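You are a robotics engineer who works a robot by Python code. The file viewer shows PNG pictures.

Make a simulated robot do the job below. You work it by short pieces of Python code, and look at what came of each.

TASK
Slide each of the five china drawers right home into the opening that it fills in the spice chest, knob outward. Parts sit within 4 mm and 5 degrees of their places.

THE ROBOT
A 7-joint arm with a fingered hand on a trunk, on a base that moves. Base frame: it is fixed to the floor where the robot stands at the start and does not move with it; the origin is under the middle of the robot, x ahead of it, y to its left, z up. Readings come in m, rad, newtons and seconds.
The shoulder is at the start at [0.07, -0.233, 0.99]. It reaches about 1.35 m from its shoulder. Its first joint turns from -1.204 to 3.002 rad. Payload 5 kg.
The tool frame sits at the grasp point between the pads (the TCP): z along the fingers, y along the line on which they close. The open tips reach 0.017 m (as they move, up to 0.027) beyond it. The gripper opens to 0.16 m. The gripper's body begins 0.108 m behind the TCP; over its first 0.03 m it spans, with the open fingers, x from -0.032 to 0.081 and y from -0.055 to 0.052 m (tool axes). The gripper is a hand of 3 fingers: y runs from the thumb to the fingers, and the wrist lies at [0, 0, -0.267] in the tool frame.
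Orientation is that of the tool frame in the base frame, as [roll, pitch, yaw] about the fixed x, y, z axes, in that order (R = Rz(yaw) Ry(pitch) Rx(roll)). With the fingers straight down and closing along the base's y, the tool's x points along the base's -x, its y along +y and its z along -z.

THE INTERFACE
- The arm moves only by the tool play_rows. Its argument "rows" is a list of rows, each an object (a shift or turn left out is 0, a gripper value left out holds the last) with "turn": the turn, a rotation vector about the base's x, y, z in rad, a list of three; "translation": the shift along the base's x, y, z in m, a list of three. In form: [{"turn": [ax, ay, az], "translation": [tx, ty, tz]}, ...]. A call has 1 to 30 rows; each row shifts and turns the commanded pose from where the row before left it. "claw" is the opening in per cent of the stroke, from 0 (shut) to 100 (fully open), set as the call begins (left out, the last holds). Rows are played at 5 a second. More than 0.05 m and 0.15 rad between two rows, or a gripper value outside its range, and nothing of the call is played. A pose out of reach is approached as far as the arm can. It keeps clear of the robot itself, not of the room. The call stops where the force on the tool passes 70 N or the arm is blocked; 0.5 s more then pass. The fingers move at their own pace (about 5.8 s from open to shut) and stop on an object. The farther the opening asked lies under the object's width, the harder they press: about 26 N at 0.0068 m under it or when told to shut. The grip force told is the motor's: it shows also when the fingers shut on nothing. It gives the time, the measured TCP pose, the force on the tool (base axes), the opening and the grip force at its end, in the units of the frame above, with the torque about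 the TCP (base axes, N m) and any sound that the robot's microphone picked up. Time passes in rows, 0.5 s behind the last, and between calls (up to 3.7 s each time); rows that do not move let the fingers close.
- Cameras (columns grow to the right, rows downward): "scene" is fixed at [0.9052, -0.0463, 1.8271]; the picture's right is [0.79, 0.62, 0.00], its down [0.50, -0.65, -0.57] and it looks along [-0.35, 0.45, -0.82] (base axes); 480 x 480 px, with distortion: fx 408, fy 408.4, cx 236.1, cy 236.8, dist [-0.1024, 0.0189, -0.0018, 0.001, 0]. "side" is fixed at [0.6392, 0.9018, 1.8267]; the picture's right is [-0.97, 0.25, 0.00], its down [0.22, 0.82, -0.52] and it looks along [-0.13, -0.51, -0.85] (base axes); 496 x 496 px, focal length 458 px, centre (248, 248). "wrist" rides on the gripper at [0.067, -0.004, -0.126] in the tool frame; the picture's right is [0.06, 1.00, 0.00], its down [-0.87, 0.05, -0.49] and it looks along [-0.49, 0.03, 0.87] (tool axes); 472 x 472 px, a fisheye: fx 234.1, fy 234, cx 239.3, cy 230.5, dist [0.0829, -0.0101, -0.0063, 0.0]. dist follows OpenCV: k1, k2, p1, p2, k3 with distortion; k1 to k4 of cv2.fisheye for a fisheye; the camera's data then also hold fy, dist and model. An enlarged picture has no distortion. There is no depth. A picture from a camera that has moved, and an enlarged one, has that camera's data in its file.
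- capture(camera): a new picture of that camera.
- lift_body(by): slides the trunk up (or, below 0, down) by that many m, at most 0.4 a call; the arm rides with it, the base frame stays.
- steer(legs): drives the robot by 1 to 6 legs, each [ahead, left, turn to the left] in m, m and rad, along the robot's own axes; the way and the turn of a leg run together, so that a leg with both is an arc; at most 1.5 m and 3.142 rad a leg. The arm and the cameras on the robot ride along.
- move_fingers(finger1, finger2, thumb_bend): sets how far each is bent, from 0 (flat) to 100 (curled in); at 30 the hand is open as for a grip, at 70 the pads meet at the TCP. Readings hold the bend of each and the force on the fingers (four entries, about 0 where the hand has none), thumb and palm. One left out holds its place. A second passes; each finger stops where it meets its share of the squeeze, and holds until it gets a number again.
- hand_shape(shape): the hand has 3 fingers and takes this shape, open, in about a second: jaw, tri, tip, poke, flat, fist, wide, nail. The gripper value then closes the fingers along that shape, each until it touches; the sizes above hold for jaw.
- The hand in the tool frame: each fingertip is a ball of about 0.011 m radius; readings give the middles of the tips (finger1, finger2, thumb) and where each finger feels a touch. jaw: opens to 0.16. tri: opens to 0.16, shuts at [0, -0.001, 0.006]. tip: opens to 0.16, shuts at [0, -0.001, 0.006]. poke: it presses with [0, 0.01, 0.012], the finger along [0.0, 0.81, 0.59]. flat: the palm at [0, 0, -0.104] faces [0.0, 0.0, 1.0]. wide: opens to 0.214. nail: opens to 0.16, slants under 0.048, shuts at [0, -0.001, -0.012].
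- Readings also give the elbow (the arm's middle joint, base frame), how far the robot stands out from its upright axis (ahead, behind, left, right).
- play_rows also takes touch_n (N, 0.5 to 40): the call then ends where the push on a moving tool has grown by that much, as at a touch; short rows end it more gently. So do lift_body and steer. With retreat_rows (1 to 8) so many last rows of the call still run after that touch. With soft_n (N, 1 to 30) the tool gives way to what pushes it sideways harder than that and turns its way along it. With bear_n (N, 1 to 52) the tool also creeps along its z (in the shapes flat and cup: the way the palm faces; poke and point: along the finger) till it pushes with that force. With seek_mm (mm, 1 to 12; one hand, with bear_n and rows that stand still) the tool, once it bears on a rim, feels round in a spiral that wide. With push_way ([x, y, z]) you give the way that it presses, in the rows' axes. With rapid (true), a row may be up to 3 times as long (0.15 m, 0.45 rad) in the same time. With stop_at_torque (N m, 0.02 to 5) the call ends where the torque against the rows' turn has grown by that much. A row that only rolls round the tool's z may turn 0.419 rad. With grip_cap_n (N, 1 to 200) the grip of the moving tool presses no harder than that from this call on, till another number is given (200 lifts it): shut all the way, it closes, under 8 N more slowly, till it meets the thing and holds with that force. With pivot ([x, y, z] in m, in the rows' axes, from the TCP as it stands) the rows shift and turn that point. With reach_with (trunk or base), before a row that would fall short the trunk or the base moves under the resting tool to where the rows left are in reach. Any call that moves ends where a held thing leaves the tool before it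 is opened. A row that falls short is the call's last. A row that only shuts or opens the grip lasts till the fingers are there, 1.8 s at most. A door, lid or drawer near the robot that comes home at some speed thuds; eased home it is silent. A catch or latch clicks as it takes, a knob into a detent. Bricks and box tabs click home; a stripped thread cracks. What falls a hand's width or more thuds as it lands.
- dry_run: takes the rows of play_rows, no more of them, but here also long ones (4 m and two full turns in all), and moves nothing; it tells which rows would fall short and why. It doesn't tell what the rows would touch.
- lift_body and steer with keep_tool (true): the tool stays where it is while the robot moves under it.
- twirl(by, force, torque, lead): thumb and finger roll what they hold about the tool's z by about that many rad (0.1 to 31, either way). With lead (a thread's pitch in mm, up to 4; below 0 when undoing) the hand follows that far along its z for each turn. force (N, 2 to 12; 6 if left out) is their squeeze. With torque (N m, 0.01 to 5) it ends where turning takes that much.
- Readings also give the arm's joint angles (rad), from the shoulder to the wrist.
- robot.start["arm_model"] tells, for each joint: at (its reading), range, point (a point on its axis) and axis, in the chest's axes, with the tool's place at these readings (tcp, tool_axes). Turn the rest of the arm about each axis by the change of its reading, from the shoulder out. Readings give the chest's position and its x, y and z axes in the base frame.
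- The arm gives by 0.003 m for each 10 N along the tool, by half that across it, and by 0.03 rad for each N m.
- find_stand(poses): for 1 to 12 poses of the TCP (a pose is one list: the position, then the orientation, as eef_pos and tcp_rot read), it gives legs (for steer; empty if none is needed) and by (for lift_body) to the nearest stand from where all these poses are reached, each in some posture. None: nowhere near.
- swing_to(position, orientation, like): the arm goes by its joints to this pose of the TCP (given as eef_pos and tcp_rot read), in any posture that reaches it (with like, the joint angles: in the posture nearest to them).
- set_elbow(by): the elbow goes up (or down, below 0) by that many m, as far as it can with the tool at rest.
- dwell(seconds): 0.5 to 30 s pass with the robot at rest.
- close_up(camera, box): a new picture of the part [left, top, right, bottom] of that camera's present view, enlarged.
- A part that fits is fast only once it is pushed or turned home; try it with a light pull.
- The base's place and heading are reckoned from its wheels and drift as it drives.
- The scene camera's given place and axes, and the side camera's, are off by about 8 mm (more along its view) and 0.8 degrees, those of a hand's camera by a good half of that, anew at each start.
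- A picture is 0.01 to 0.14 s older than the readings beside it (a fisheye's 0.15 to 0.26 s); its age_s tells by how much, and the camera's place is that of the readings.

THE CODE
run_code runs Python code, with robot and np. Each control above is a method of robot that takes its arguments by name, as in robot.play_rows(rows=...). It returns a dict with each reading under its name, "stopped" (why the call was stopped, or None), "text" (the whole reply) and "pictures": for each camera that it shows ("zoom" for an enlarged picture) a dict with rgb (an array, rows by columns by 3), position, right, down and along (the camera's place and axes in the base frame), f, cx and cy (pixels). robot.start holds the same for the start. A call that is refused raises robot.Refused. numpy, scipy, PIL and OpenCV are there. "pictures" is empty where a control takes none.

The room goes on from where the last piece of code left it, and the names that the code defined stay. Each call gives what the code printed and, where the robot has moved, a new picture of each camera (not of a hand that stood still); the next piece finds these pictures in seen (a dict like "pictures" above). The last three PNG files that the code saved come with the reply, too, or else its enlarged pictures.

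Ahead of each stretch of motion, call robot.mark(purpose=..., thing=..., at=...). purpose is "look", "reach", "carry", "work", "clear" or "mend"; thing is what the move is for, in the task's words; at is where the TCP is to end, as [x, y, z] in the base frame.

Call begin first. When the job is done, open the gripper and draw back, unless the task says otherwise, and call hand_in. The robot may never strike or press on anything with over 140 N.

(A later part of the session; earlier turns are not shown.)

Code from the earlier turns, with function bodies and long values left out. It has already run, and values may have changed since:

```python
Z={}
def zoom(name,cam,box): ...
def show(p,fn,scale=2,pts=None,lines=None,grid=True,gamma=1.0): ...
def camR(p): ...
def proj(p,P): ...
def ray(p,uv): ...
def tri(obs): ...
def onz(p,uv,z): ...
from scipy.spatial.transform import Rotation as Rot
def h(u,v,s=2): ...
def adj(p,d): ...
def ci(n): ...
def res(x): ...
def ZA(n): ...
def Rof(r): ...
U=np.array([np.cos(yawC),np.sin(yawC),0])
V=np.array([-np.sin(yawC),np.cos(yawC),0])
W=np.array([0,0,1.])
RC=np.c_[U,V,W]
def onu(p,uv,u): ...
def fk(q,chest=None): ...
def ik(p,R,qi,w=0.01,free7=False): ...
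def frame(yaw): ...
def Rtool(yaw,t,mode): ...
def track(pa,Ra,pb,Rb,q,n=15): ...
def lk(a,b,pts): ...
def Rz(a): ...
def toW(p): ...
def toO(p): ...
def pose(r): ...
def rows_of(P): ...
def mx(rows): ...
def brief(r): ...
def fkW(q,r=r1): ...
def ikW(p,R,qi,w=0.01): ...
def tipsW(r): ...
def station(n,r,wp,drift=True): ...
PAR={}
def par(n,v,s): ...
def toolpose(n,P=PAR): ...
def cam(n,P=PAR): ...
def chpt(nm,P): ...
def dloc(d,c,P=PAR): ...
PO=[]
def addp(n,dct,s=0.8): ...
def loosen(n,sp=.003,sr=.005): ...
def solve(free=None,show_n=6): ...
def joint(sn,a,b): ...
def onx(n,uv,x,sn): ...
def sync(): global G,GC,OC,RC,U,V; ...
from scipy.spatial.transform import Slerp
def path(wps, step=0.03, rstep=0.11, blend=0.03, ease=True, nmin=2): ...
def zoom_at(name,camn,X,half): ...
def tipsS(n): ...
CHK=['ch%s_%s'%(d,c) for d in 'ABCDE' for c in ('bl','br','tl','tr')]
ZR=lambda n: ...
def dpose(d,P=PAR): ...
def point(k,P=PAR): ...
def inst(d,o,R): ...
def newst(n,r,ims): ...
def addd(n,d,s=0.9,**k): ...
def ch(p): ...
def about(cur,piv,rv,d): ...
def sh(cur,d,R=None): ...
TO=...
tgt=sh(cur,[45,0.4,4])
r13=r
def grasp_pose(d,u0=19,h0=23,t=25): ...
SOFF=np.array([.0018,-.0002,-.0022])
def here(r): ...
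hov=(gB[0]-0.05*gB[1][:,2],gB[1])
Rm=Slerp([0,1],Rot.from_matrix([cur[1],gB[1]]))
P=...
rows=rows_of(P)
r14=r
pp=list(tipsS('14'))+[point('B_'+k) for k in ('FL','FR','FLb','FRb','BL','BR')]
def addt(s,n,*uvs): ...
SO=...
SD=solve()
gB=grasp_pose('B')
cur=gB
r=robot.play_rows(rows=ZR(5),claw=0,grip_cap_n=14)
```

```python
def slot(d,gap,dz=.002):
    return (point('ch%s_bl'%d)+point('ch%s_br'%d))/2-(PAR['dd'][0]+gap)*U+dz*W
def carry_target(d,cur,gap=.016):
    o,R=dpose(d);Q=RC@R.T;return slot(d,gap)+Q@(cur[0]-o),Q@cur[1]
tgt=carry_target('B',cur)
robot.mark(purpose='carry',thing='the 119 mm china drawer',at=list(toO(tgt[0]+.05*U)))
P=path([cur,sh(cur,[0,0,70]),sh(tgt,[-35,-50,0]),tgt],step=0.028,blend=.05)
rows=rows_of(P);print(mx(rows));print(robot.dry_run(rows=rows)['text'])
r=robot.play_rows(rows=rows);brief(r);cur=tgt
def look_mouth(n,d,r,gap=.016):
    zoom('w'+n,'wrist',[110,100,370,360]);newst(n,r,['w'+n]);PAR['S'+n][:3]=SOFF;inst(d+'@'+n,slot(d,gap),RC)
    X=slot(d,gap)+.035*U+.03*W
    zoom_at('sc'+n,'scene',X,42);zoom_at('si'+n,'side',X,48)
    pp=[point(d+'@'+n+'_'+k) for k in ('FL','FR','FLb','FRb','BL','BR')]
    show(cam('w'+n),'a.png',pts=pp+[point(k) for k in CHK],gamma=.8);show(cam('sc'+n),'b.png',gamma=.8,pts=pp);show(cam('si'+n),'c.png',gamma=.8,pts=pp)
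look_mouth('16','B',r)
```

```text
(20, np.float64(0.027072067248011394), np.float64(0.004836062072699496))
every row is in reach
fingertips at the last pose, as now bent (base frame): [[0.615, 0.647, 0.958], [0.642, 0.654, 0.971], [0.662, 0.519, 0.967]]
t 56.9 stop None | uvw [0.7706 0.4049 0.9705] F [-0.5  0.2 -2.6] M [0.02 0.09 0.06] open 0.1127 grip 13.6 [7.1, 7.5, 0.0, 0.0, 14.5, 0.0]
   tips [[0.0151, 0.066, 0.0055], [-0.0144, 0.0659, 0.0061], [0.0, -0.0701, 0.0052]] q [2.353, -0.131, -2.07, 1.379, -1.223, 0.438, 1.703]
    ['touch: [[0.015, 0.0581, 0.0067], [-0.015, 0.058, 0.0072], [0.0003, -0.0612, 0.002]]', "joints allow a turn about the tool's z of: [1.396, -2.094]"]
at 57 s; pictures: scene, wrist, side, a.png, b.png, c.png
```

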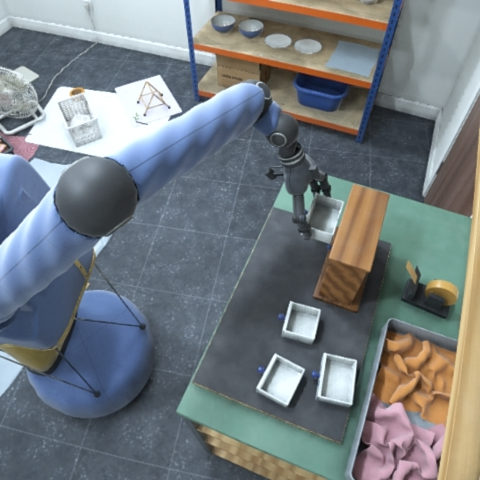

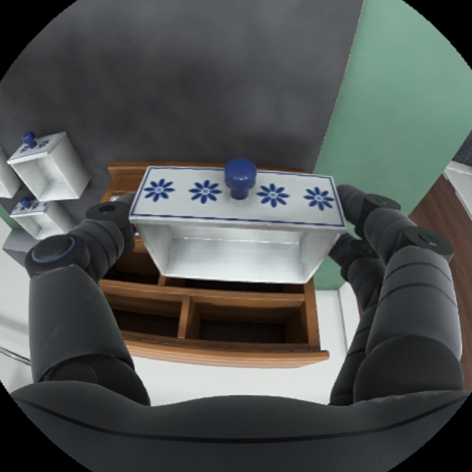

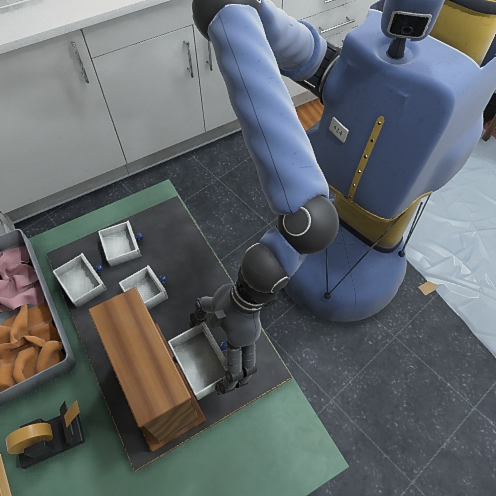

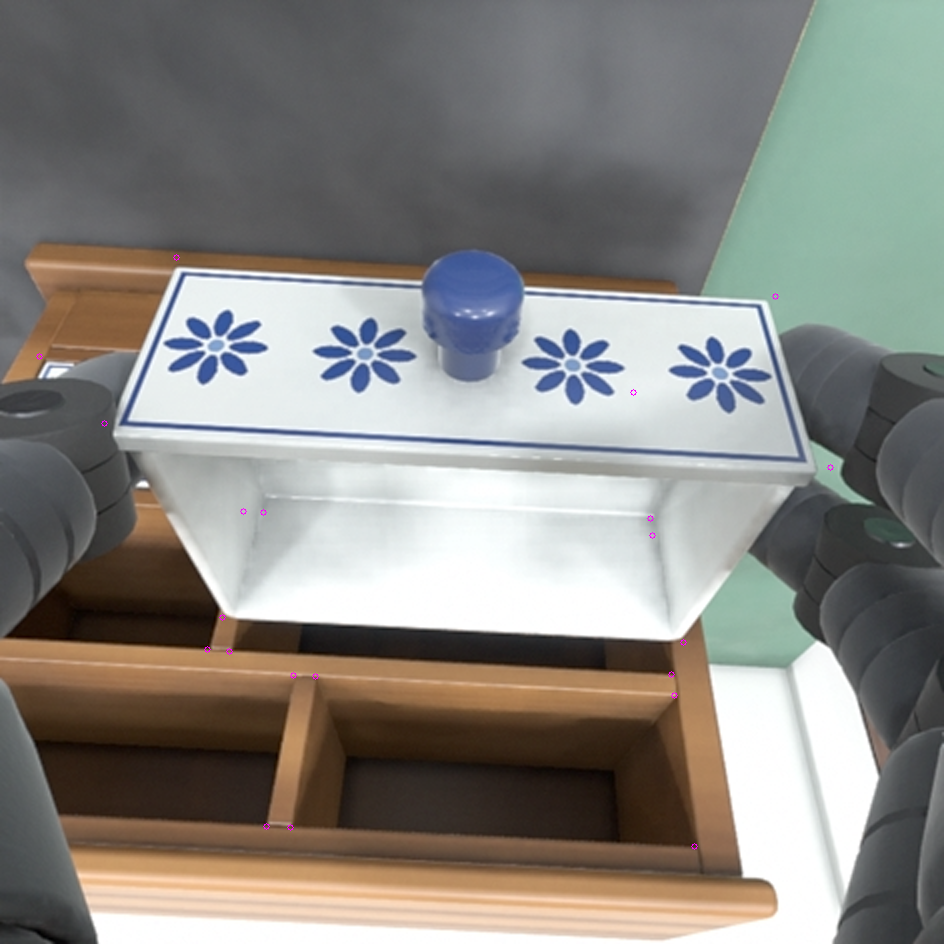

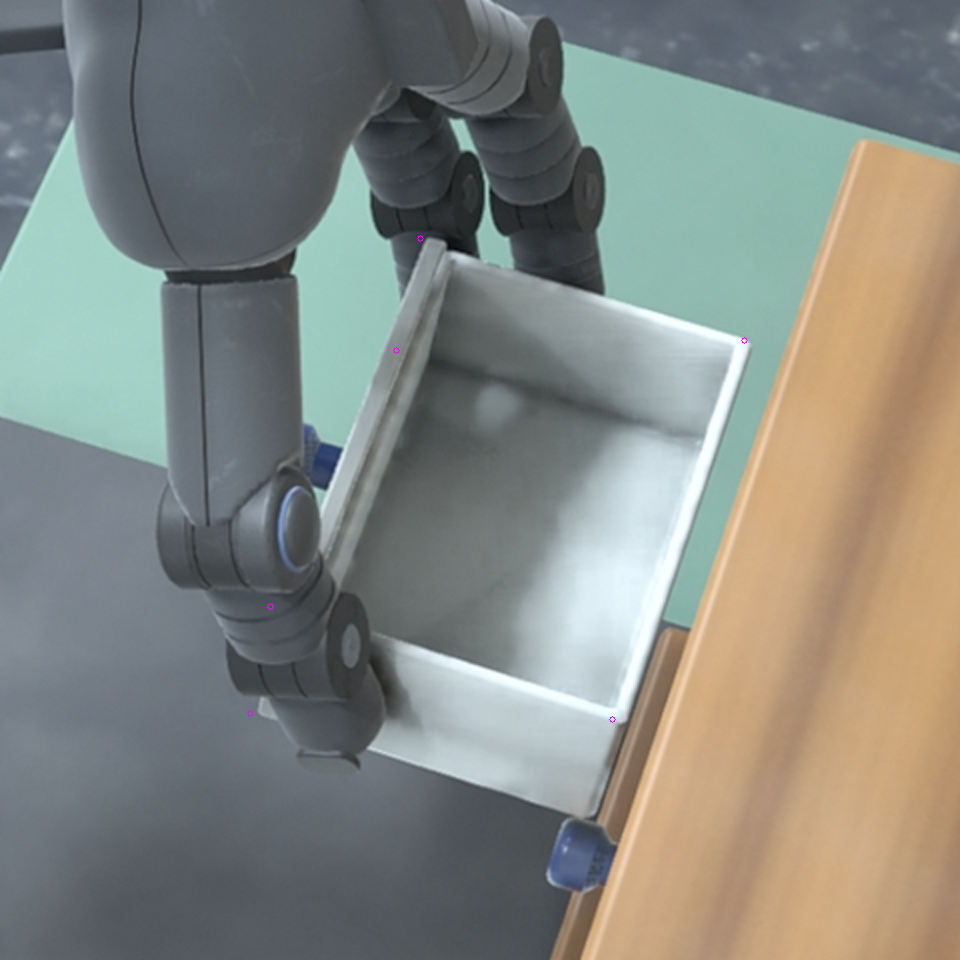

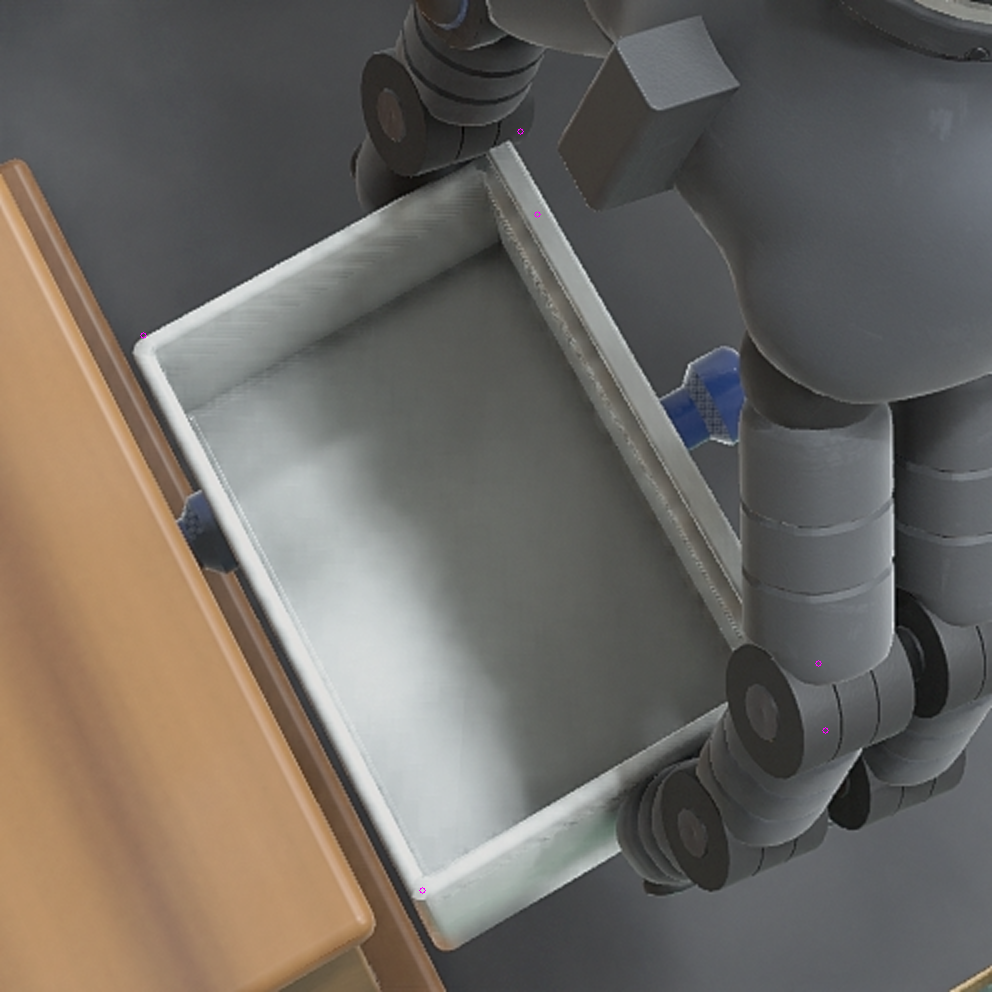

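```python
addd('w16','B@16',FR=(113,433),FL=(817,469),FRb=(175,267),FLb=(766,299),BR=(226,618),BL=(684,641));addd('w16','B@16',.5,f0=(216,346),f1=(365,354),f2=(573,365),f3=(720,373))
addp('w16',dict(chE_tl=(209,650),chB_tr=(231,651),chB_tl=(674,673),chC_bl=(677,694),chD_bl=(295,675),chC_br=(317,676),chD_tl=(269,826),chC_tr=(292,827),chC_tl=(698,846),chA_br=(42,361)))
addd('sc16','B@16',1.3,FL=(427,236),BL=(752,342),BR=(624,724),FRb=(258,713));addd('si16','B@16',1.3,FR=(511,139),BR=(133,345),BL=(417,901))
def report(d,n):
    solve(['S'+n,'q%s@%s'%(d,n)],3);o,R=dpose(d+'@'+n)
    print('S',PAR['S'+n],'rpy',Rot.from_matrix(RC.T@R).as_rotvec())
    for k in ['ch%s_bl'%d,'ch%s_tr'%d]+['%s@%s_%s'%(d,n,c) for c in ('BL','BR','BLb','BRb','FLb','FRb')]: print(k,ch(point(k)))
    print('tips',ch(tipsS(n)))
    print('res',[(k,im,np.round(proj(cam(im),point(k))[0]-uv,1).tolist()) for k,im,uv,s_ in PO if im.endswith(n) and np.abs(proj(cam(im),point(k))[0]-uv).max()>1.5])
report('B','16')
```

```text
rms 0.76 [(('B@16_FL', 'w16'), 3.5), (('3', 1, 'si3'), -3.4), (('2', 2, 'scH3'), -3.4)]
S [ 0.0016  0.0002 -0.0016 -0.0012  0.0067 -0.0108] rpy [-0.0008  0.0135  0.0025]
chB_bl [-0.      0.105   0.9404]
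chB_tr [-0.     -0.0149  0.9845]
B@16_BL [-0.014   0.1043  0.9811]
B@16_BR [-0.0137 -0.0133  0.9812]
B@16_BLb [-0.0146  0.1042  0.9415]
B@16_BRb [-0.0143 -0.0134  0.9416]
B@16_FLb [-0.094   0.1042  0.9426]
B@16_FRb [-0.0937 -0.0138  0.9427]
tips [[-0.0871  0.1118  0.9571]
 [-0.0596  0.1115  0.9691]
 [-0.0755 -0.0244  0.9652]]
res [('B@16_FR', 'w16', [-2.0, 0.0]), ('B@16_FL', 'w16', [3.2, -0.0]), ('B@16_FRb', 'w16', [1.5, 0.1]), ('B@16_FLb', 'w16', [1.8, -0.0]), ('B@16_FL', 'sc16', [0.6, 1.5]), ('B@16_BL', 'si16', [-1.7, -1.0])]
at 57 s; pictures: none, as the robot has not moved
```

```python
def insert(d,n,dz=0.0):
    global cur
    cur=toolpose(n);k=d+'@'+n;o,R=dpose(k)
    piv=(point(k+'_BL')+point(k+'_BRb'))/2;mid=(point('ch%s_bl'%d)+point('ch%s_tr'%d))/2
    rv=-Rot.from_matrix(RC.T@R).as_rotvec()*0.8;e=ch(mid)-ch(piv)
    go=-ch(tipsS(n))[1,0]-.0105-.0025
    w1=about(cur,piv,rv,[min(.007,e[0]-.005),e[1],e[2]+dz]);tgt=about(cur,piv,rv,[go,e[1],e[2]+dz-.0005])
    print('corr',e,rv,'go',go,'depth',go-e[0])
    r=robot.play_rows(rows=rows_of(path([cur,w1,tgt],step=0.005,blend=.002)),touch_n=5);brief(r)
    if not r['stopped']: cur=tgt
    return r
r=insert('B','16')
zoom_at('sc17','scene',cur[0]+0.03*U,42);zoom_at('si17','side',cur[0]+0.03*U,48);zoom('w17','wrist',[110,100,370,360])
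show(Z['w17'],'a.png');show(Z['sc17'],'b.png',gamma=.8);show(Z['si17'],'c.png',gamma=.8)
```

```text
corr [ 0.0141 -0.0004  0.0011] [ 0.0006 -0.0108 -0.002 ] go 0.046561916319602895 depth 0.03242159666285827
t 59.4 stop None | uvw [0.8171 0.4046 0.969 ] F [ 0.8 -0.  -2.8] M [0.02 0.06 0.01] open 0.1128 grip 13.9 [7.3, 7.5, 0.1, 0.0, 14.4, 0.0]
   tips [[0.0151, 0.066, 0.0055], [-0.0144, 0.0659, 0.0061], [0.0, -0.0701, 0.0052]] q [2.32, -0.14, -2.108, 1.29, -1.215, 0.433, 1.628]
    ['touch: [[0.0147, 0.059, 0.0079], [-0.0149, 0.0579, 0.008], [0.0, -0.0606, 0.0036]]', "joints allow a turn about the tool's z of: [1.396, -1.745]"]
at 59 s; pictures: scene, wrist, side, a.png, b.png, c.png
```

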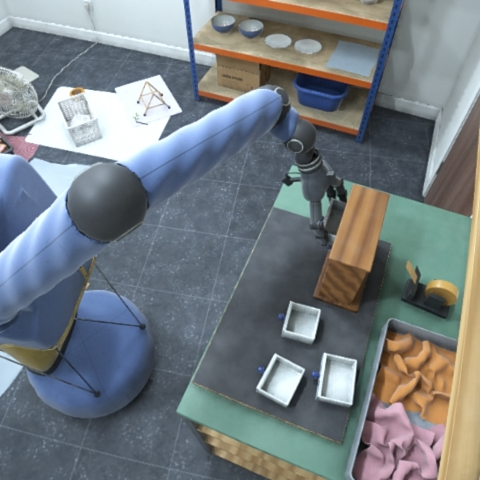

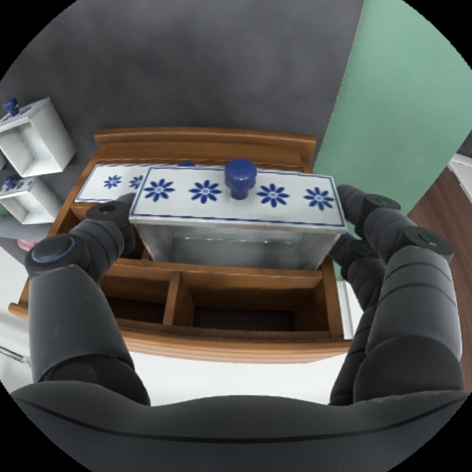

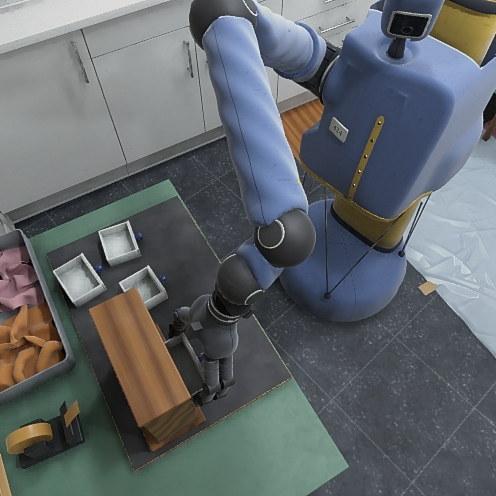

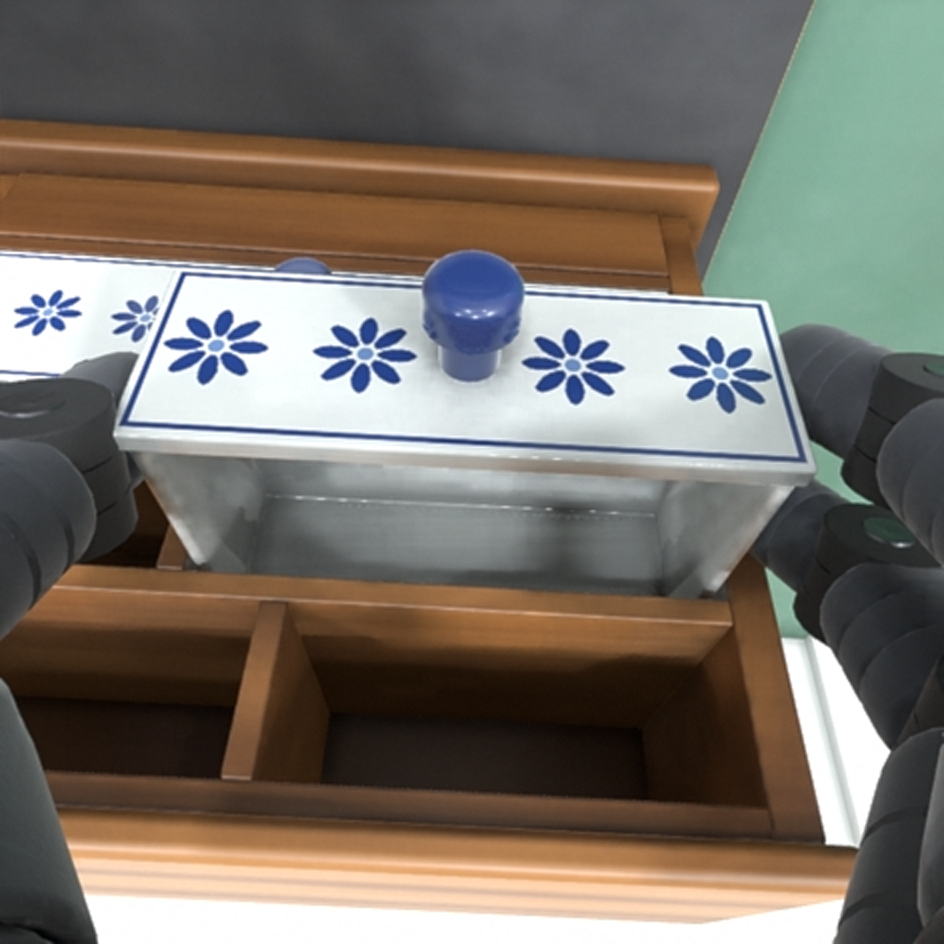

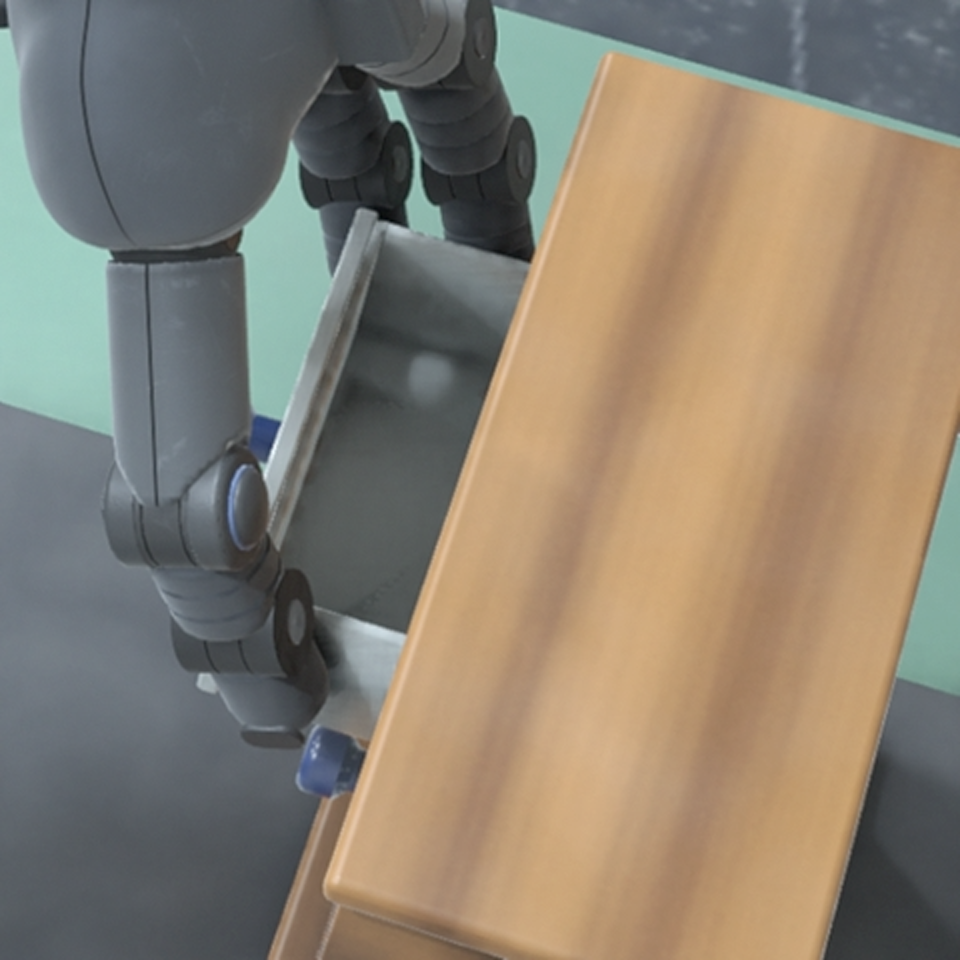

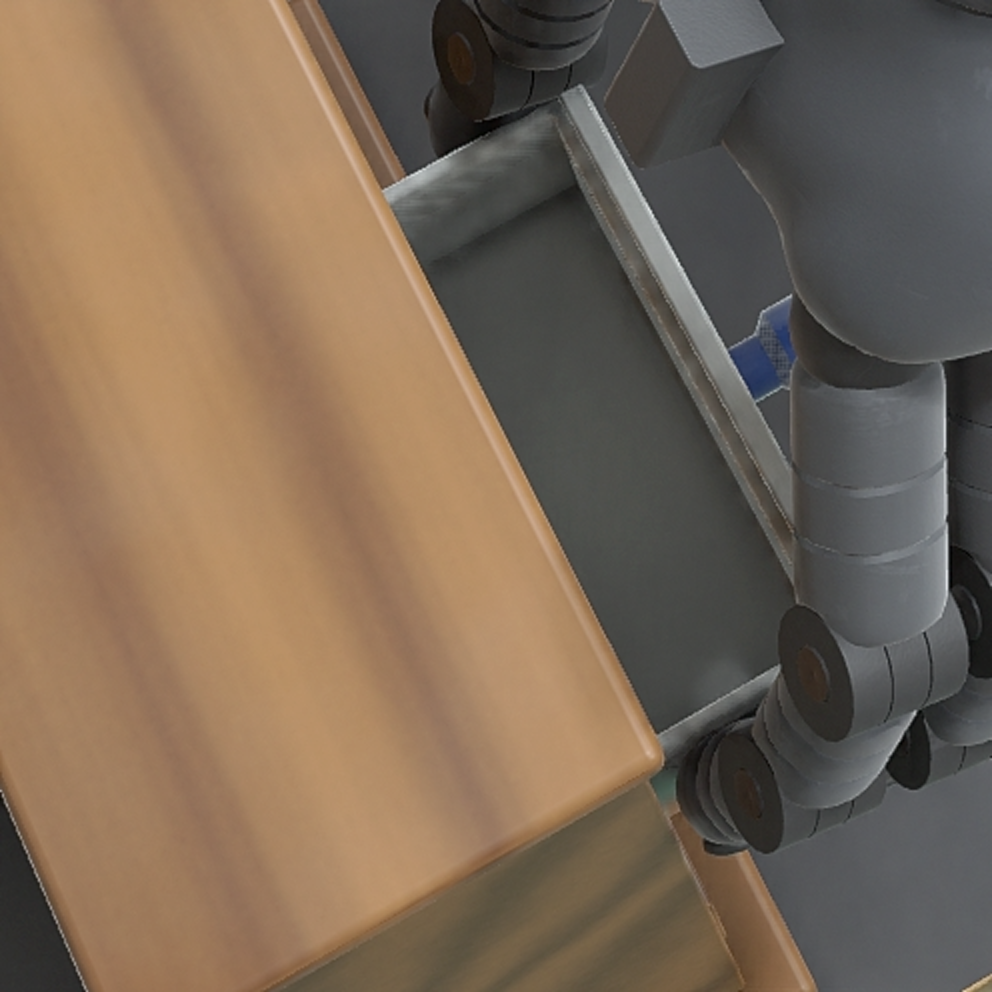

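```python
def release(d,depth,openw):
    global cur
    sill=(point('ch%s_bl'%d)+point('ch%s_br'%d))/2
    tgt=about(cur,sill,[0,-np.radians(4.7),0],[.0018,0,-.0013])
    r=robot.play_rows(rows=rows_of(path([cur,tgt],nmin=3,ease=False)));brief(r);cur=tgt
    robot.mark(purpose='clear',thing=NM[d],at=list(toO(cur[0])))
    r=robot.play_rows(rows=ZR(1),claw=openw/1.6);brief(r)
    dep=depth+.0018;th=.0036/dep
    knob=sill+RC@Rot.from_rotvec([0,-th,0]).as_matrix()@[-(PAR['dd'][0]-dep)-.0197,0,PAR['d'+d][1]/2]
    f2=np.array(r['fingertips'][1]);f2[0]=-.015
    tgt=(knob-.0165*U-cur[1]@f2,cur[1]);dl=(tgt[0]-cur[0])@RC*1e3;print('knob',ch(knob),dl)
    assert max(r['finger forces'])<1
    robot.mark(purpose='reach',thing='knob of '+NM[d],at=list(toO(tgt[0])))
    r=robot.play_rows(rows=rows_of(path([cur,sh(cur,[dl[0]-2,0,dl[2]*.5]),tgt],step=0.016,blend=.025)));brief(r);cur=tgt
    return r,knob
NM={'B':'the 119 mm china drawer','E':'the 82 mm china drawer','C':'the 95 mm china drawer','D':'the 107 mm china drawer'}
def look_knob(n,r,knob):
    zoom('w'+n,'wrist',[200,100,440,340]);newst(n,r,['w'+n]);PAR['S'+n][:3]=SOFF
    zoom_at('sc'+n,'scene',knob+.01*U,40);zoom_at('si'+n,'side',knob+.01*U,41)
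    pp=[knob,knob-.0165*U]
    show(cam('w'+n),'a.png',pts=pp,gamma=.8);show(cam('sc'+n),'b.png',gamma=.7,pts=pp);show(cam('si'+n),'c.png',gamma=.7,pts=pp)
r,knob=release('B',.0324,128);look_knob('18',r,knob)
```

```text
t 60.3 stop None | uvw [0.8163 0.4052 0.9665] F [ 0.4 -0.1 -1.3] M [ 0.    0.01 -0.04] open 0.1128 grip 14.0 [7.2, 7.5, 0.0, 0.1, 14.5, 0.0]
   tips [[0.0151, 0.066, 0.0055], [-0.0144, 0.0659, 0.0061], [0.0, -0.0701, 0.0052]] q [2.337, -0.141, -2.119, 1.351, -1.19, 0.353, 1.689]
    ['touch: [[0.0141, 0.0575, 0.0066], [-0.0144, 0.0585, 0.0071], [0.0003, -0.0601, 0.0028]]', "joints allow a turn about the tool's z of: [1.396, -1.745]"]
t 61.6 stop None | uvw [0.8167 0.405  0.9661] F [-1.2 -0.2  0.2] M [-0.01 -0.03  0.01] open 0.1261 grip 0.1 [0.0, 0.0, 0.1, 0.0, 0.0, 0.1]
   tips [[0.0153, 0.0734, 0.0076], [-0.0148, 0.0739, 0.006], [0.0002, -0.076, 0.0051]] q [2.337, -0.14, -2.119, 1.353, -1.189, 0.349, 1.689]
    ['mean force: [0.25, 0.08, -0.87]', "joints allow a turn about the tool's z of: [1.396, -1.745]"]
knob [-0.0668  0.0451  0.9544] [-69.9115 -74.1017 -12.3456]
t 64.2 stop None | uvw [0.7459 0.3296 0.953 ] F [ 0.1  0.2 -0.3] M [ 0.03 -0.02  0.02] open 0.1261 grip 0.0 [0.0, 0.0, 0.0, 0.1, 0.0, 0.0]
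   tips [[0.0151, 0.0744, 0.0057], [-0.0148, 0.0739, 0.006], [0.0002, -0.076, 0.0051]] q [2.396, -0.002, -2.047, 1.672, -1.204, 0.267, 1.848]
    ["joints allow a turn about the tool's z of: [1.222, -3.491]"]
at 64 s; pictures: scene, wrist, side, a.png, b.png, c.png
```

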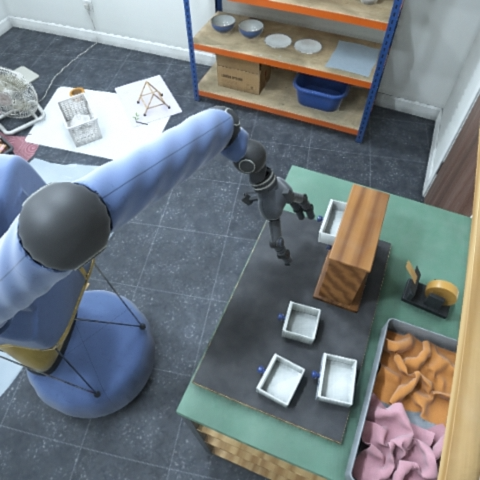

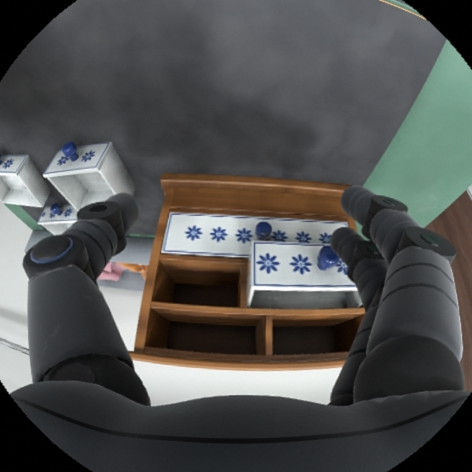

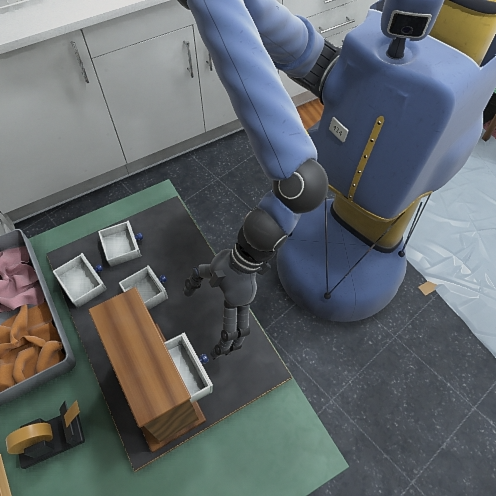

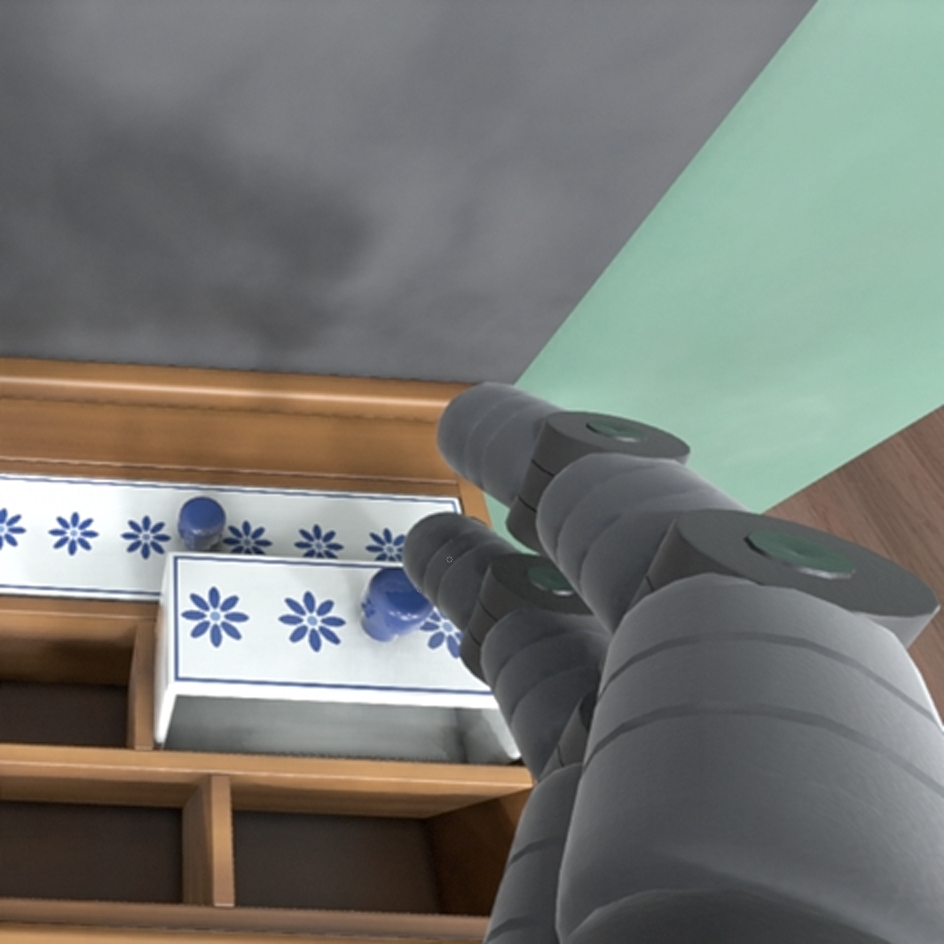

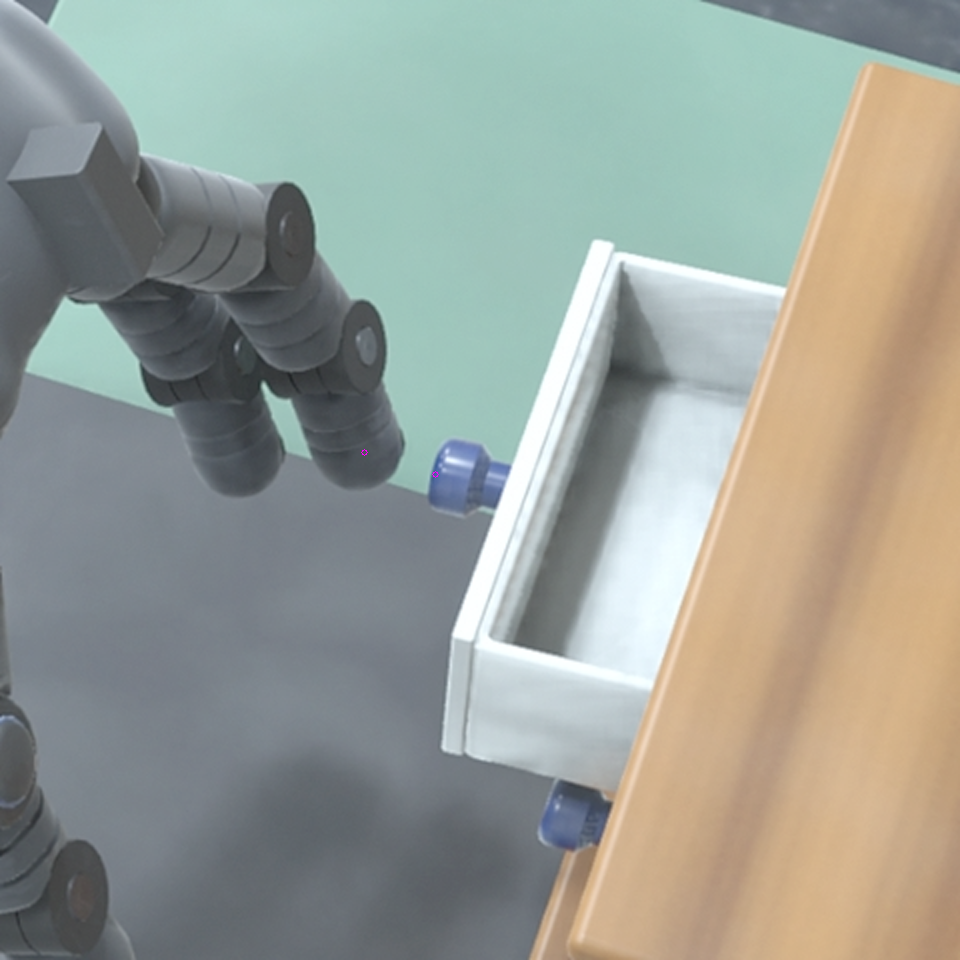

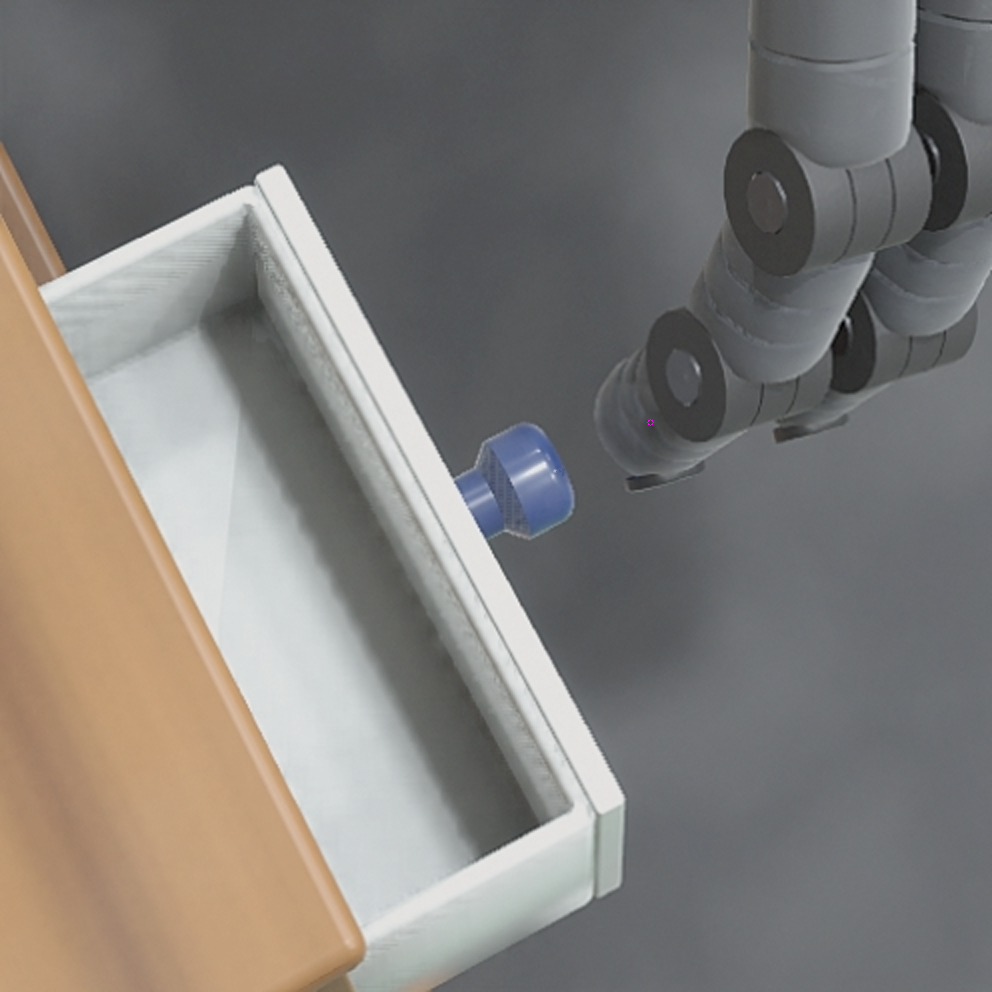

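```python
def push(d,n,knob,sc,si):
    global cur
    f,e=tri([(cam('sc'+n),h(*sc)),(cam('si'+n),h(*si))]);dl=(ch(knob)-ch(f))*1e3;print('finger to knob',dl,e)
    assert np.abs(dl[1:]).max()<5
    rise=(point('ch%s_bl'%d)[2]+PAR['d'+d][1]/2-knob[2])*1e3+.3
    a=dl[0]-9.5;tot=a+(-.0197-ch(knob)[0])*1e3
    robot.mark(purpose='work',thing=NM[d],at=list(toO(sh(cur,[tot,dl[1],dl[2]+rise])[0])))
    tgt=sh(cur,[tot-5,dl[1],dl[2]+rise])
    P=path([cur,sh(cur,[a-1,dl[1],dl[2]]),sh(cur,[a+16,dl[1],dl[2]+rise]),tgt],step=0.005,blend=.003)
    r=robot.play_rows(rows=rows_of(P),touch_n=8);brief(r);cur=tgt
    if not r['stopped']:
        r=robot.play_rows(rows=rows_of(path([cur,sh(cur,[12,0,0])],step=0.0012,ease=False)),touch_n=4);brief(r)
    zoom('wp','wrist',[110,110,400,400]);show(Z['wp'],'a.png')
    X=point('ch%s_tl'%d)*.5+point('ch%s_br'%d)*.5-.02*U
    zoom_at('scp','scene',X,40);show(cam('scp'),'b.png',pts=[X],gamma=.8)
    return r
r=push('B','18',knob,(357,443),(654,414))
```

```text
finger to knob [17.9288  0.0544 -2.3263] [np.float64(0.000456307873672335), np.float64(0.00045630787367225)]
t 67.3 stop None | uvw [0.7977 0.329  0.9604] F [-1.3 -0.6 -0.2] M [0.03 0.02 0.07] open 0.1276 grip 0.1 [0.0, 1.3, 0.0, 0.0, 0.0, 0.1]
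   tips [[0.0151, 0.0744, 0.0057], [-0.0148, 0.0739, 0.006], [0.0002, -0.076, 0.0051]] q [2.372, -0.003, -2.093, 1.571, -1.185, 0.281, 1.752]
    ['touch: [-, [-0.0221, 0.074, 0.0111], -]', "joints allow a turn about the tool's z of: [1.222, -5.061]"]
t 69.3 stop stopped in row 7: the force on the tool changed by as much as was asked; the commanded pose now lies on the row's line, as far along as the tool got | uvw [0.8032 0.3297 0.9584] F [-0.9 -0.3  0.1] M [-0.1  -0.01  0.12] open 0.1276 grip 0.0 [0.0, 1.7, 0.0, 0.0, 0.0, 0.0]
   tips [[0.0151, 0.0744, 0.0057], [-0.0158, 0.0749, 0.0058], [0.0002, -0.076, 0.0051]] q [2.367, -0.003, -2.096, 1.56, -1.185, 0.279, 1.74]
    ['touch: [-, [-0.0223, 0.075, 0.0104], -]', "joints allow a turn about the tool's z of: [1.222, -4.887]", "stopped in row 7: the force on the tool changed by as much as was asked; the commanded pose now lies on the row's line, as far along as the tool got"]
at 69 s; pictures: scene, wrist, side, a.png, b.png
```

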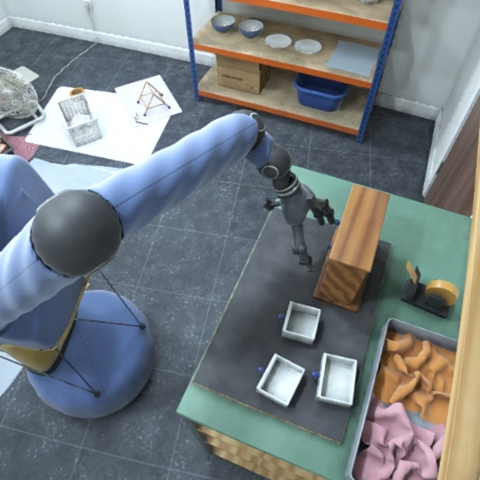

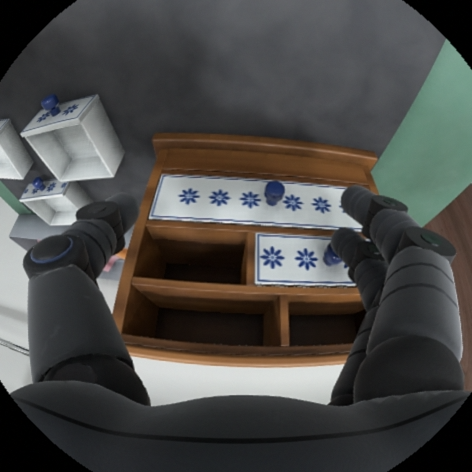

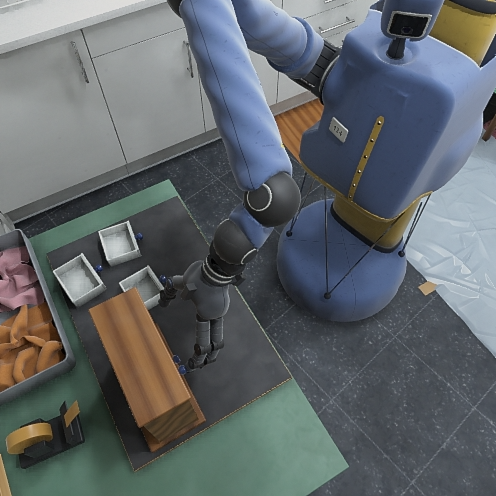

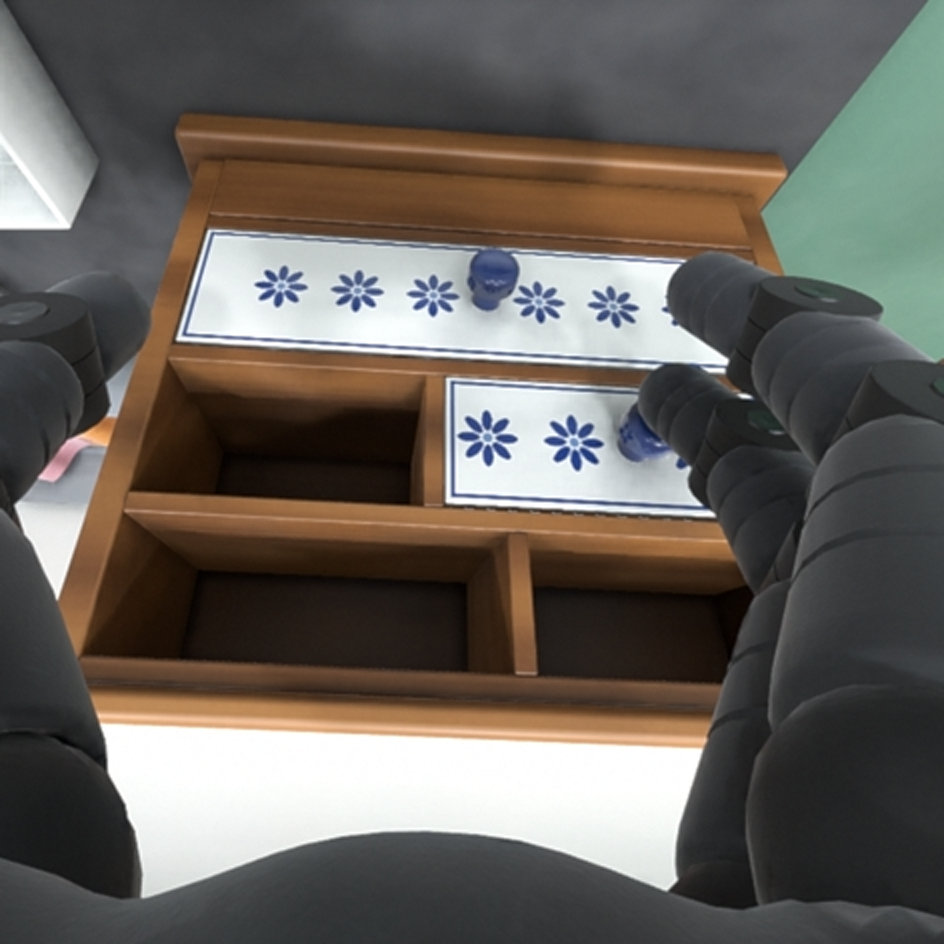

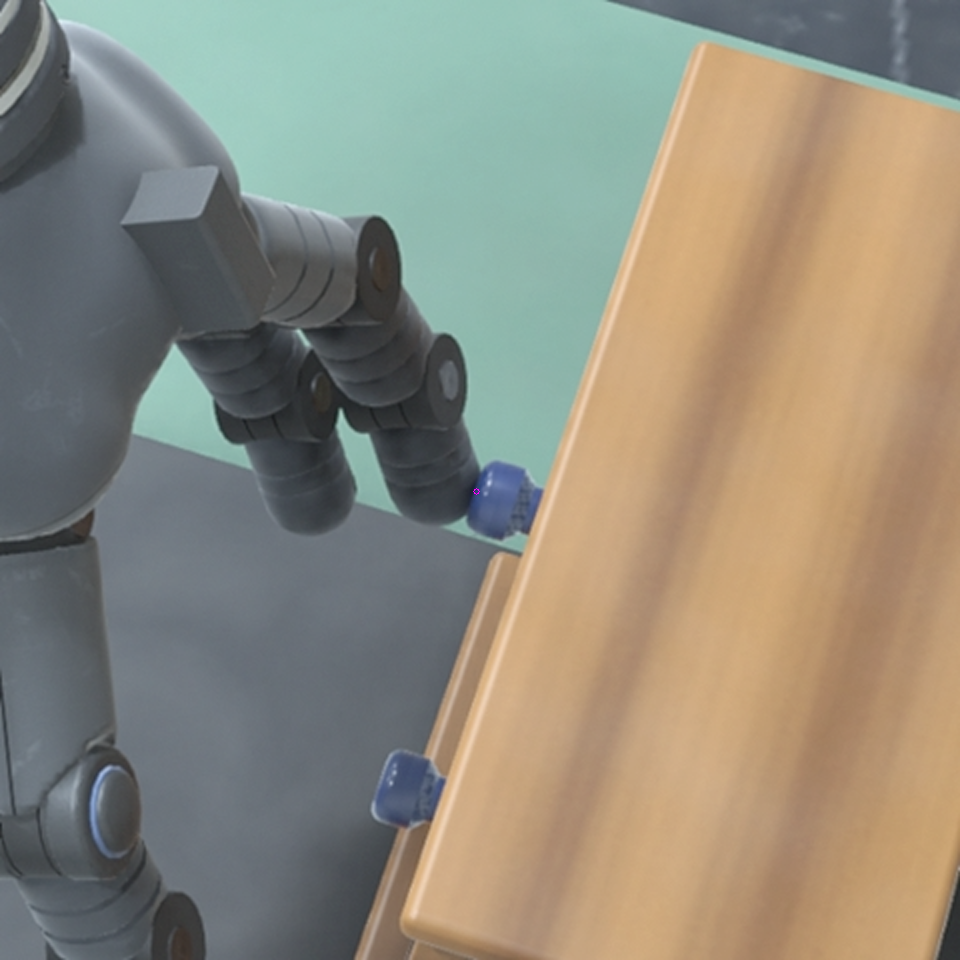

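```python
def approach(d,n,r,openw,h0,via=None):
    global cur
    cur=here(r);g=grasp_pose(d,h0=h0);hov=(g[0]-0.05*g[1][:,2],g[1])
    P=path([cur,sh(cur,[-32,-12,0])]+([sh(hov,v) for v in via] if via else [])+[hov],step=0.028,blend=.045)
    rows=rows_of(P);print(mx(rows));t=robot.dry_run(rows=rows)['text'];assert 'every row' in t,t
    robot.mark(purpose='reach',thing=NM[d],at=list(toO(g[0])))
    r=robot.play_rows(rows=rows,claw=openw/1.6);brief(r);cur=hov
    zoom('w'+n,'wrist',[110,100,370,360]);newst(n,r,['w'+n]);PAR['S'+n][:3]=SOFF*.5
    zoom_at('sc'+n,'scene',g[0]+0.01*U+.03*W,42);zoom_at('si'+n,'side',g[0]+0.01*U+.03*W,42)
    pp=list(tipsS(n))+[point(d+'_'+k) for k in ('FL','FR','FLb','FRb','BL','BR')]
    show(cam('w'+n),'a.png',pts=pp);show(cam('sc'+n),'b.png',gamma=.7,pts=pp);show(cam('si'+n),'c.png',gamma=.7,pts=pp)
    return r
r=approach('E','19',r,100,23,via=[[-10,30,30]])
```

```text
(10, np.float64(0.026428775153286344), np.float64(0.023603231722108462))
t 71.8 stop None | uvw [0.7837 0.1451 0.9069] F [-0.1  0.3 -0.7] M [-0.04 -0.02  0.02] open 0.0991 grip 0.1 [0.0, 0.1, 0.1, 0.1, 0.1, 0.0]
   tips [[0.0147, 0.0601, 0.0064], [-0.0156, 0.0602, 0.0068], [-0.0003, -0.0625, 0.0052]] q [2.393, 0.337, -2.14, 1.92, -1.122, 0.197, 1.669]
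    ["joints allow a turn about the tool's z of: [1.396, -4.712]"]
at 72 s; pictures: scene, wrist, side, a.png, b.png, c.png
```

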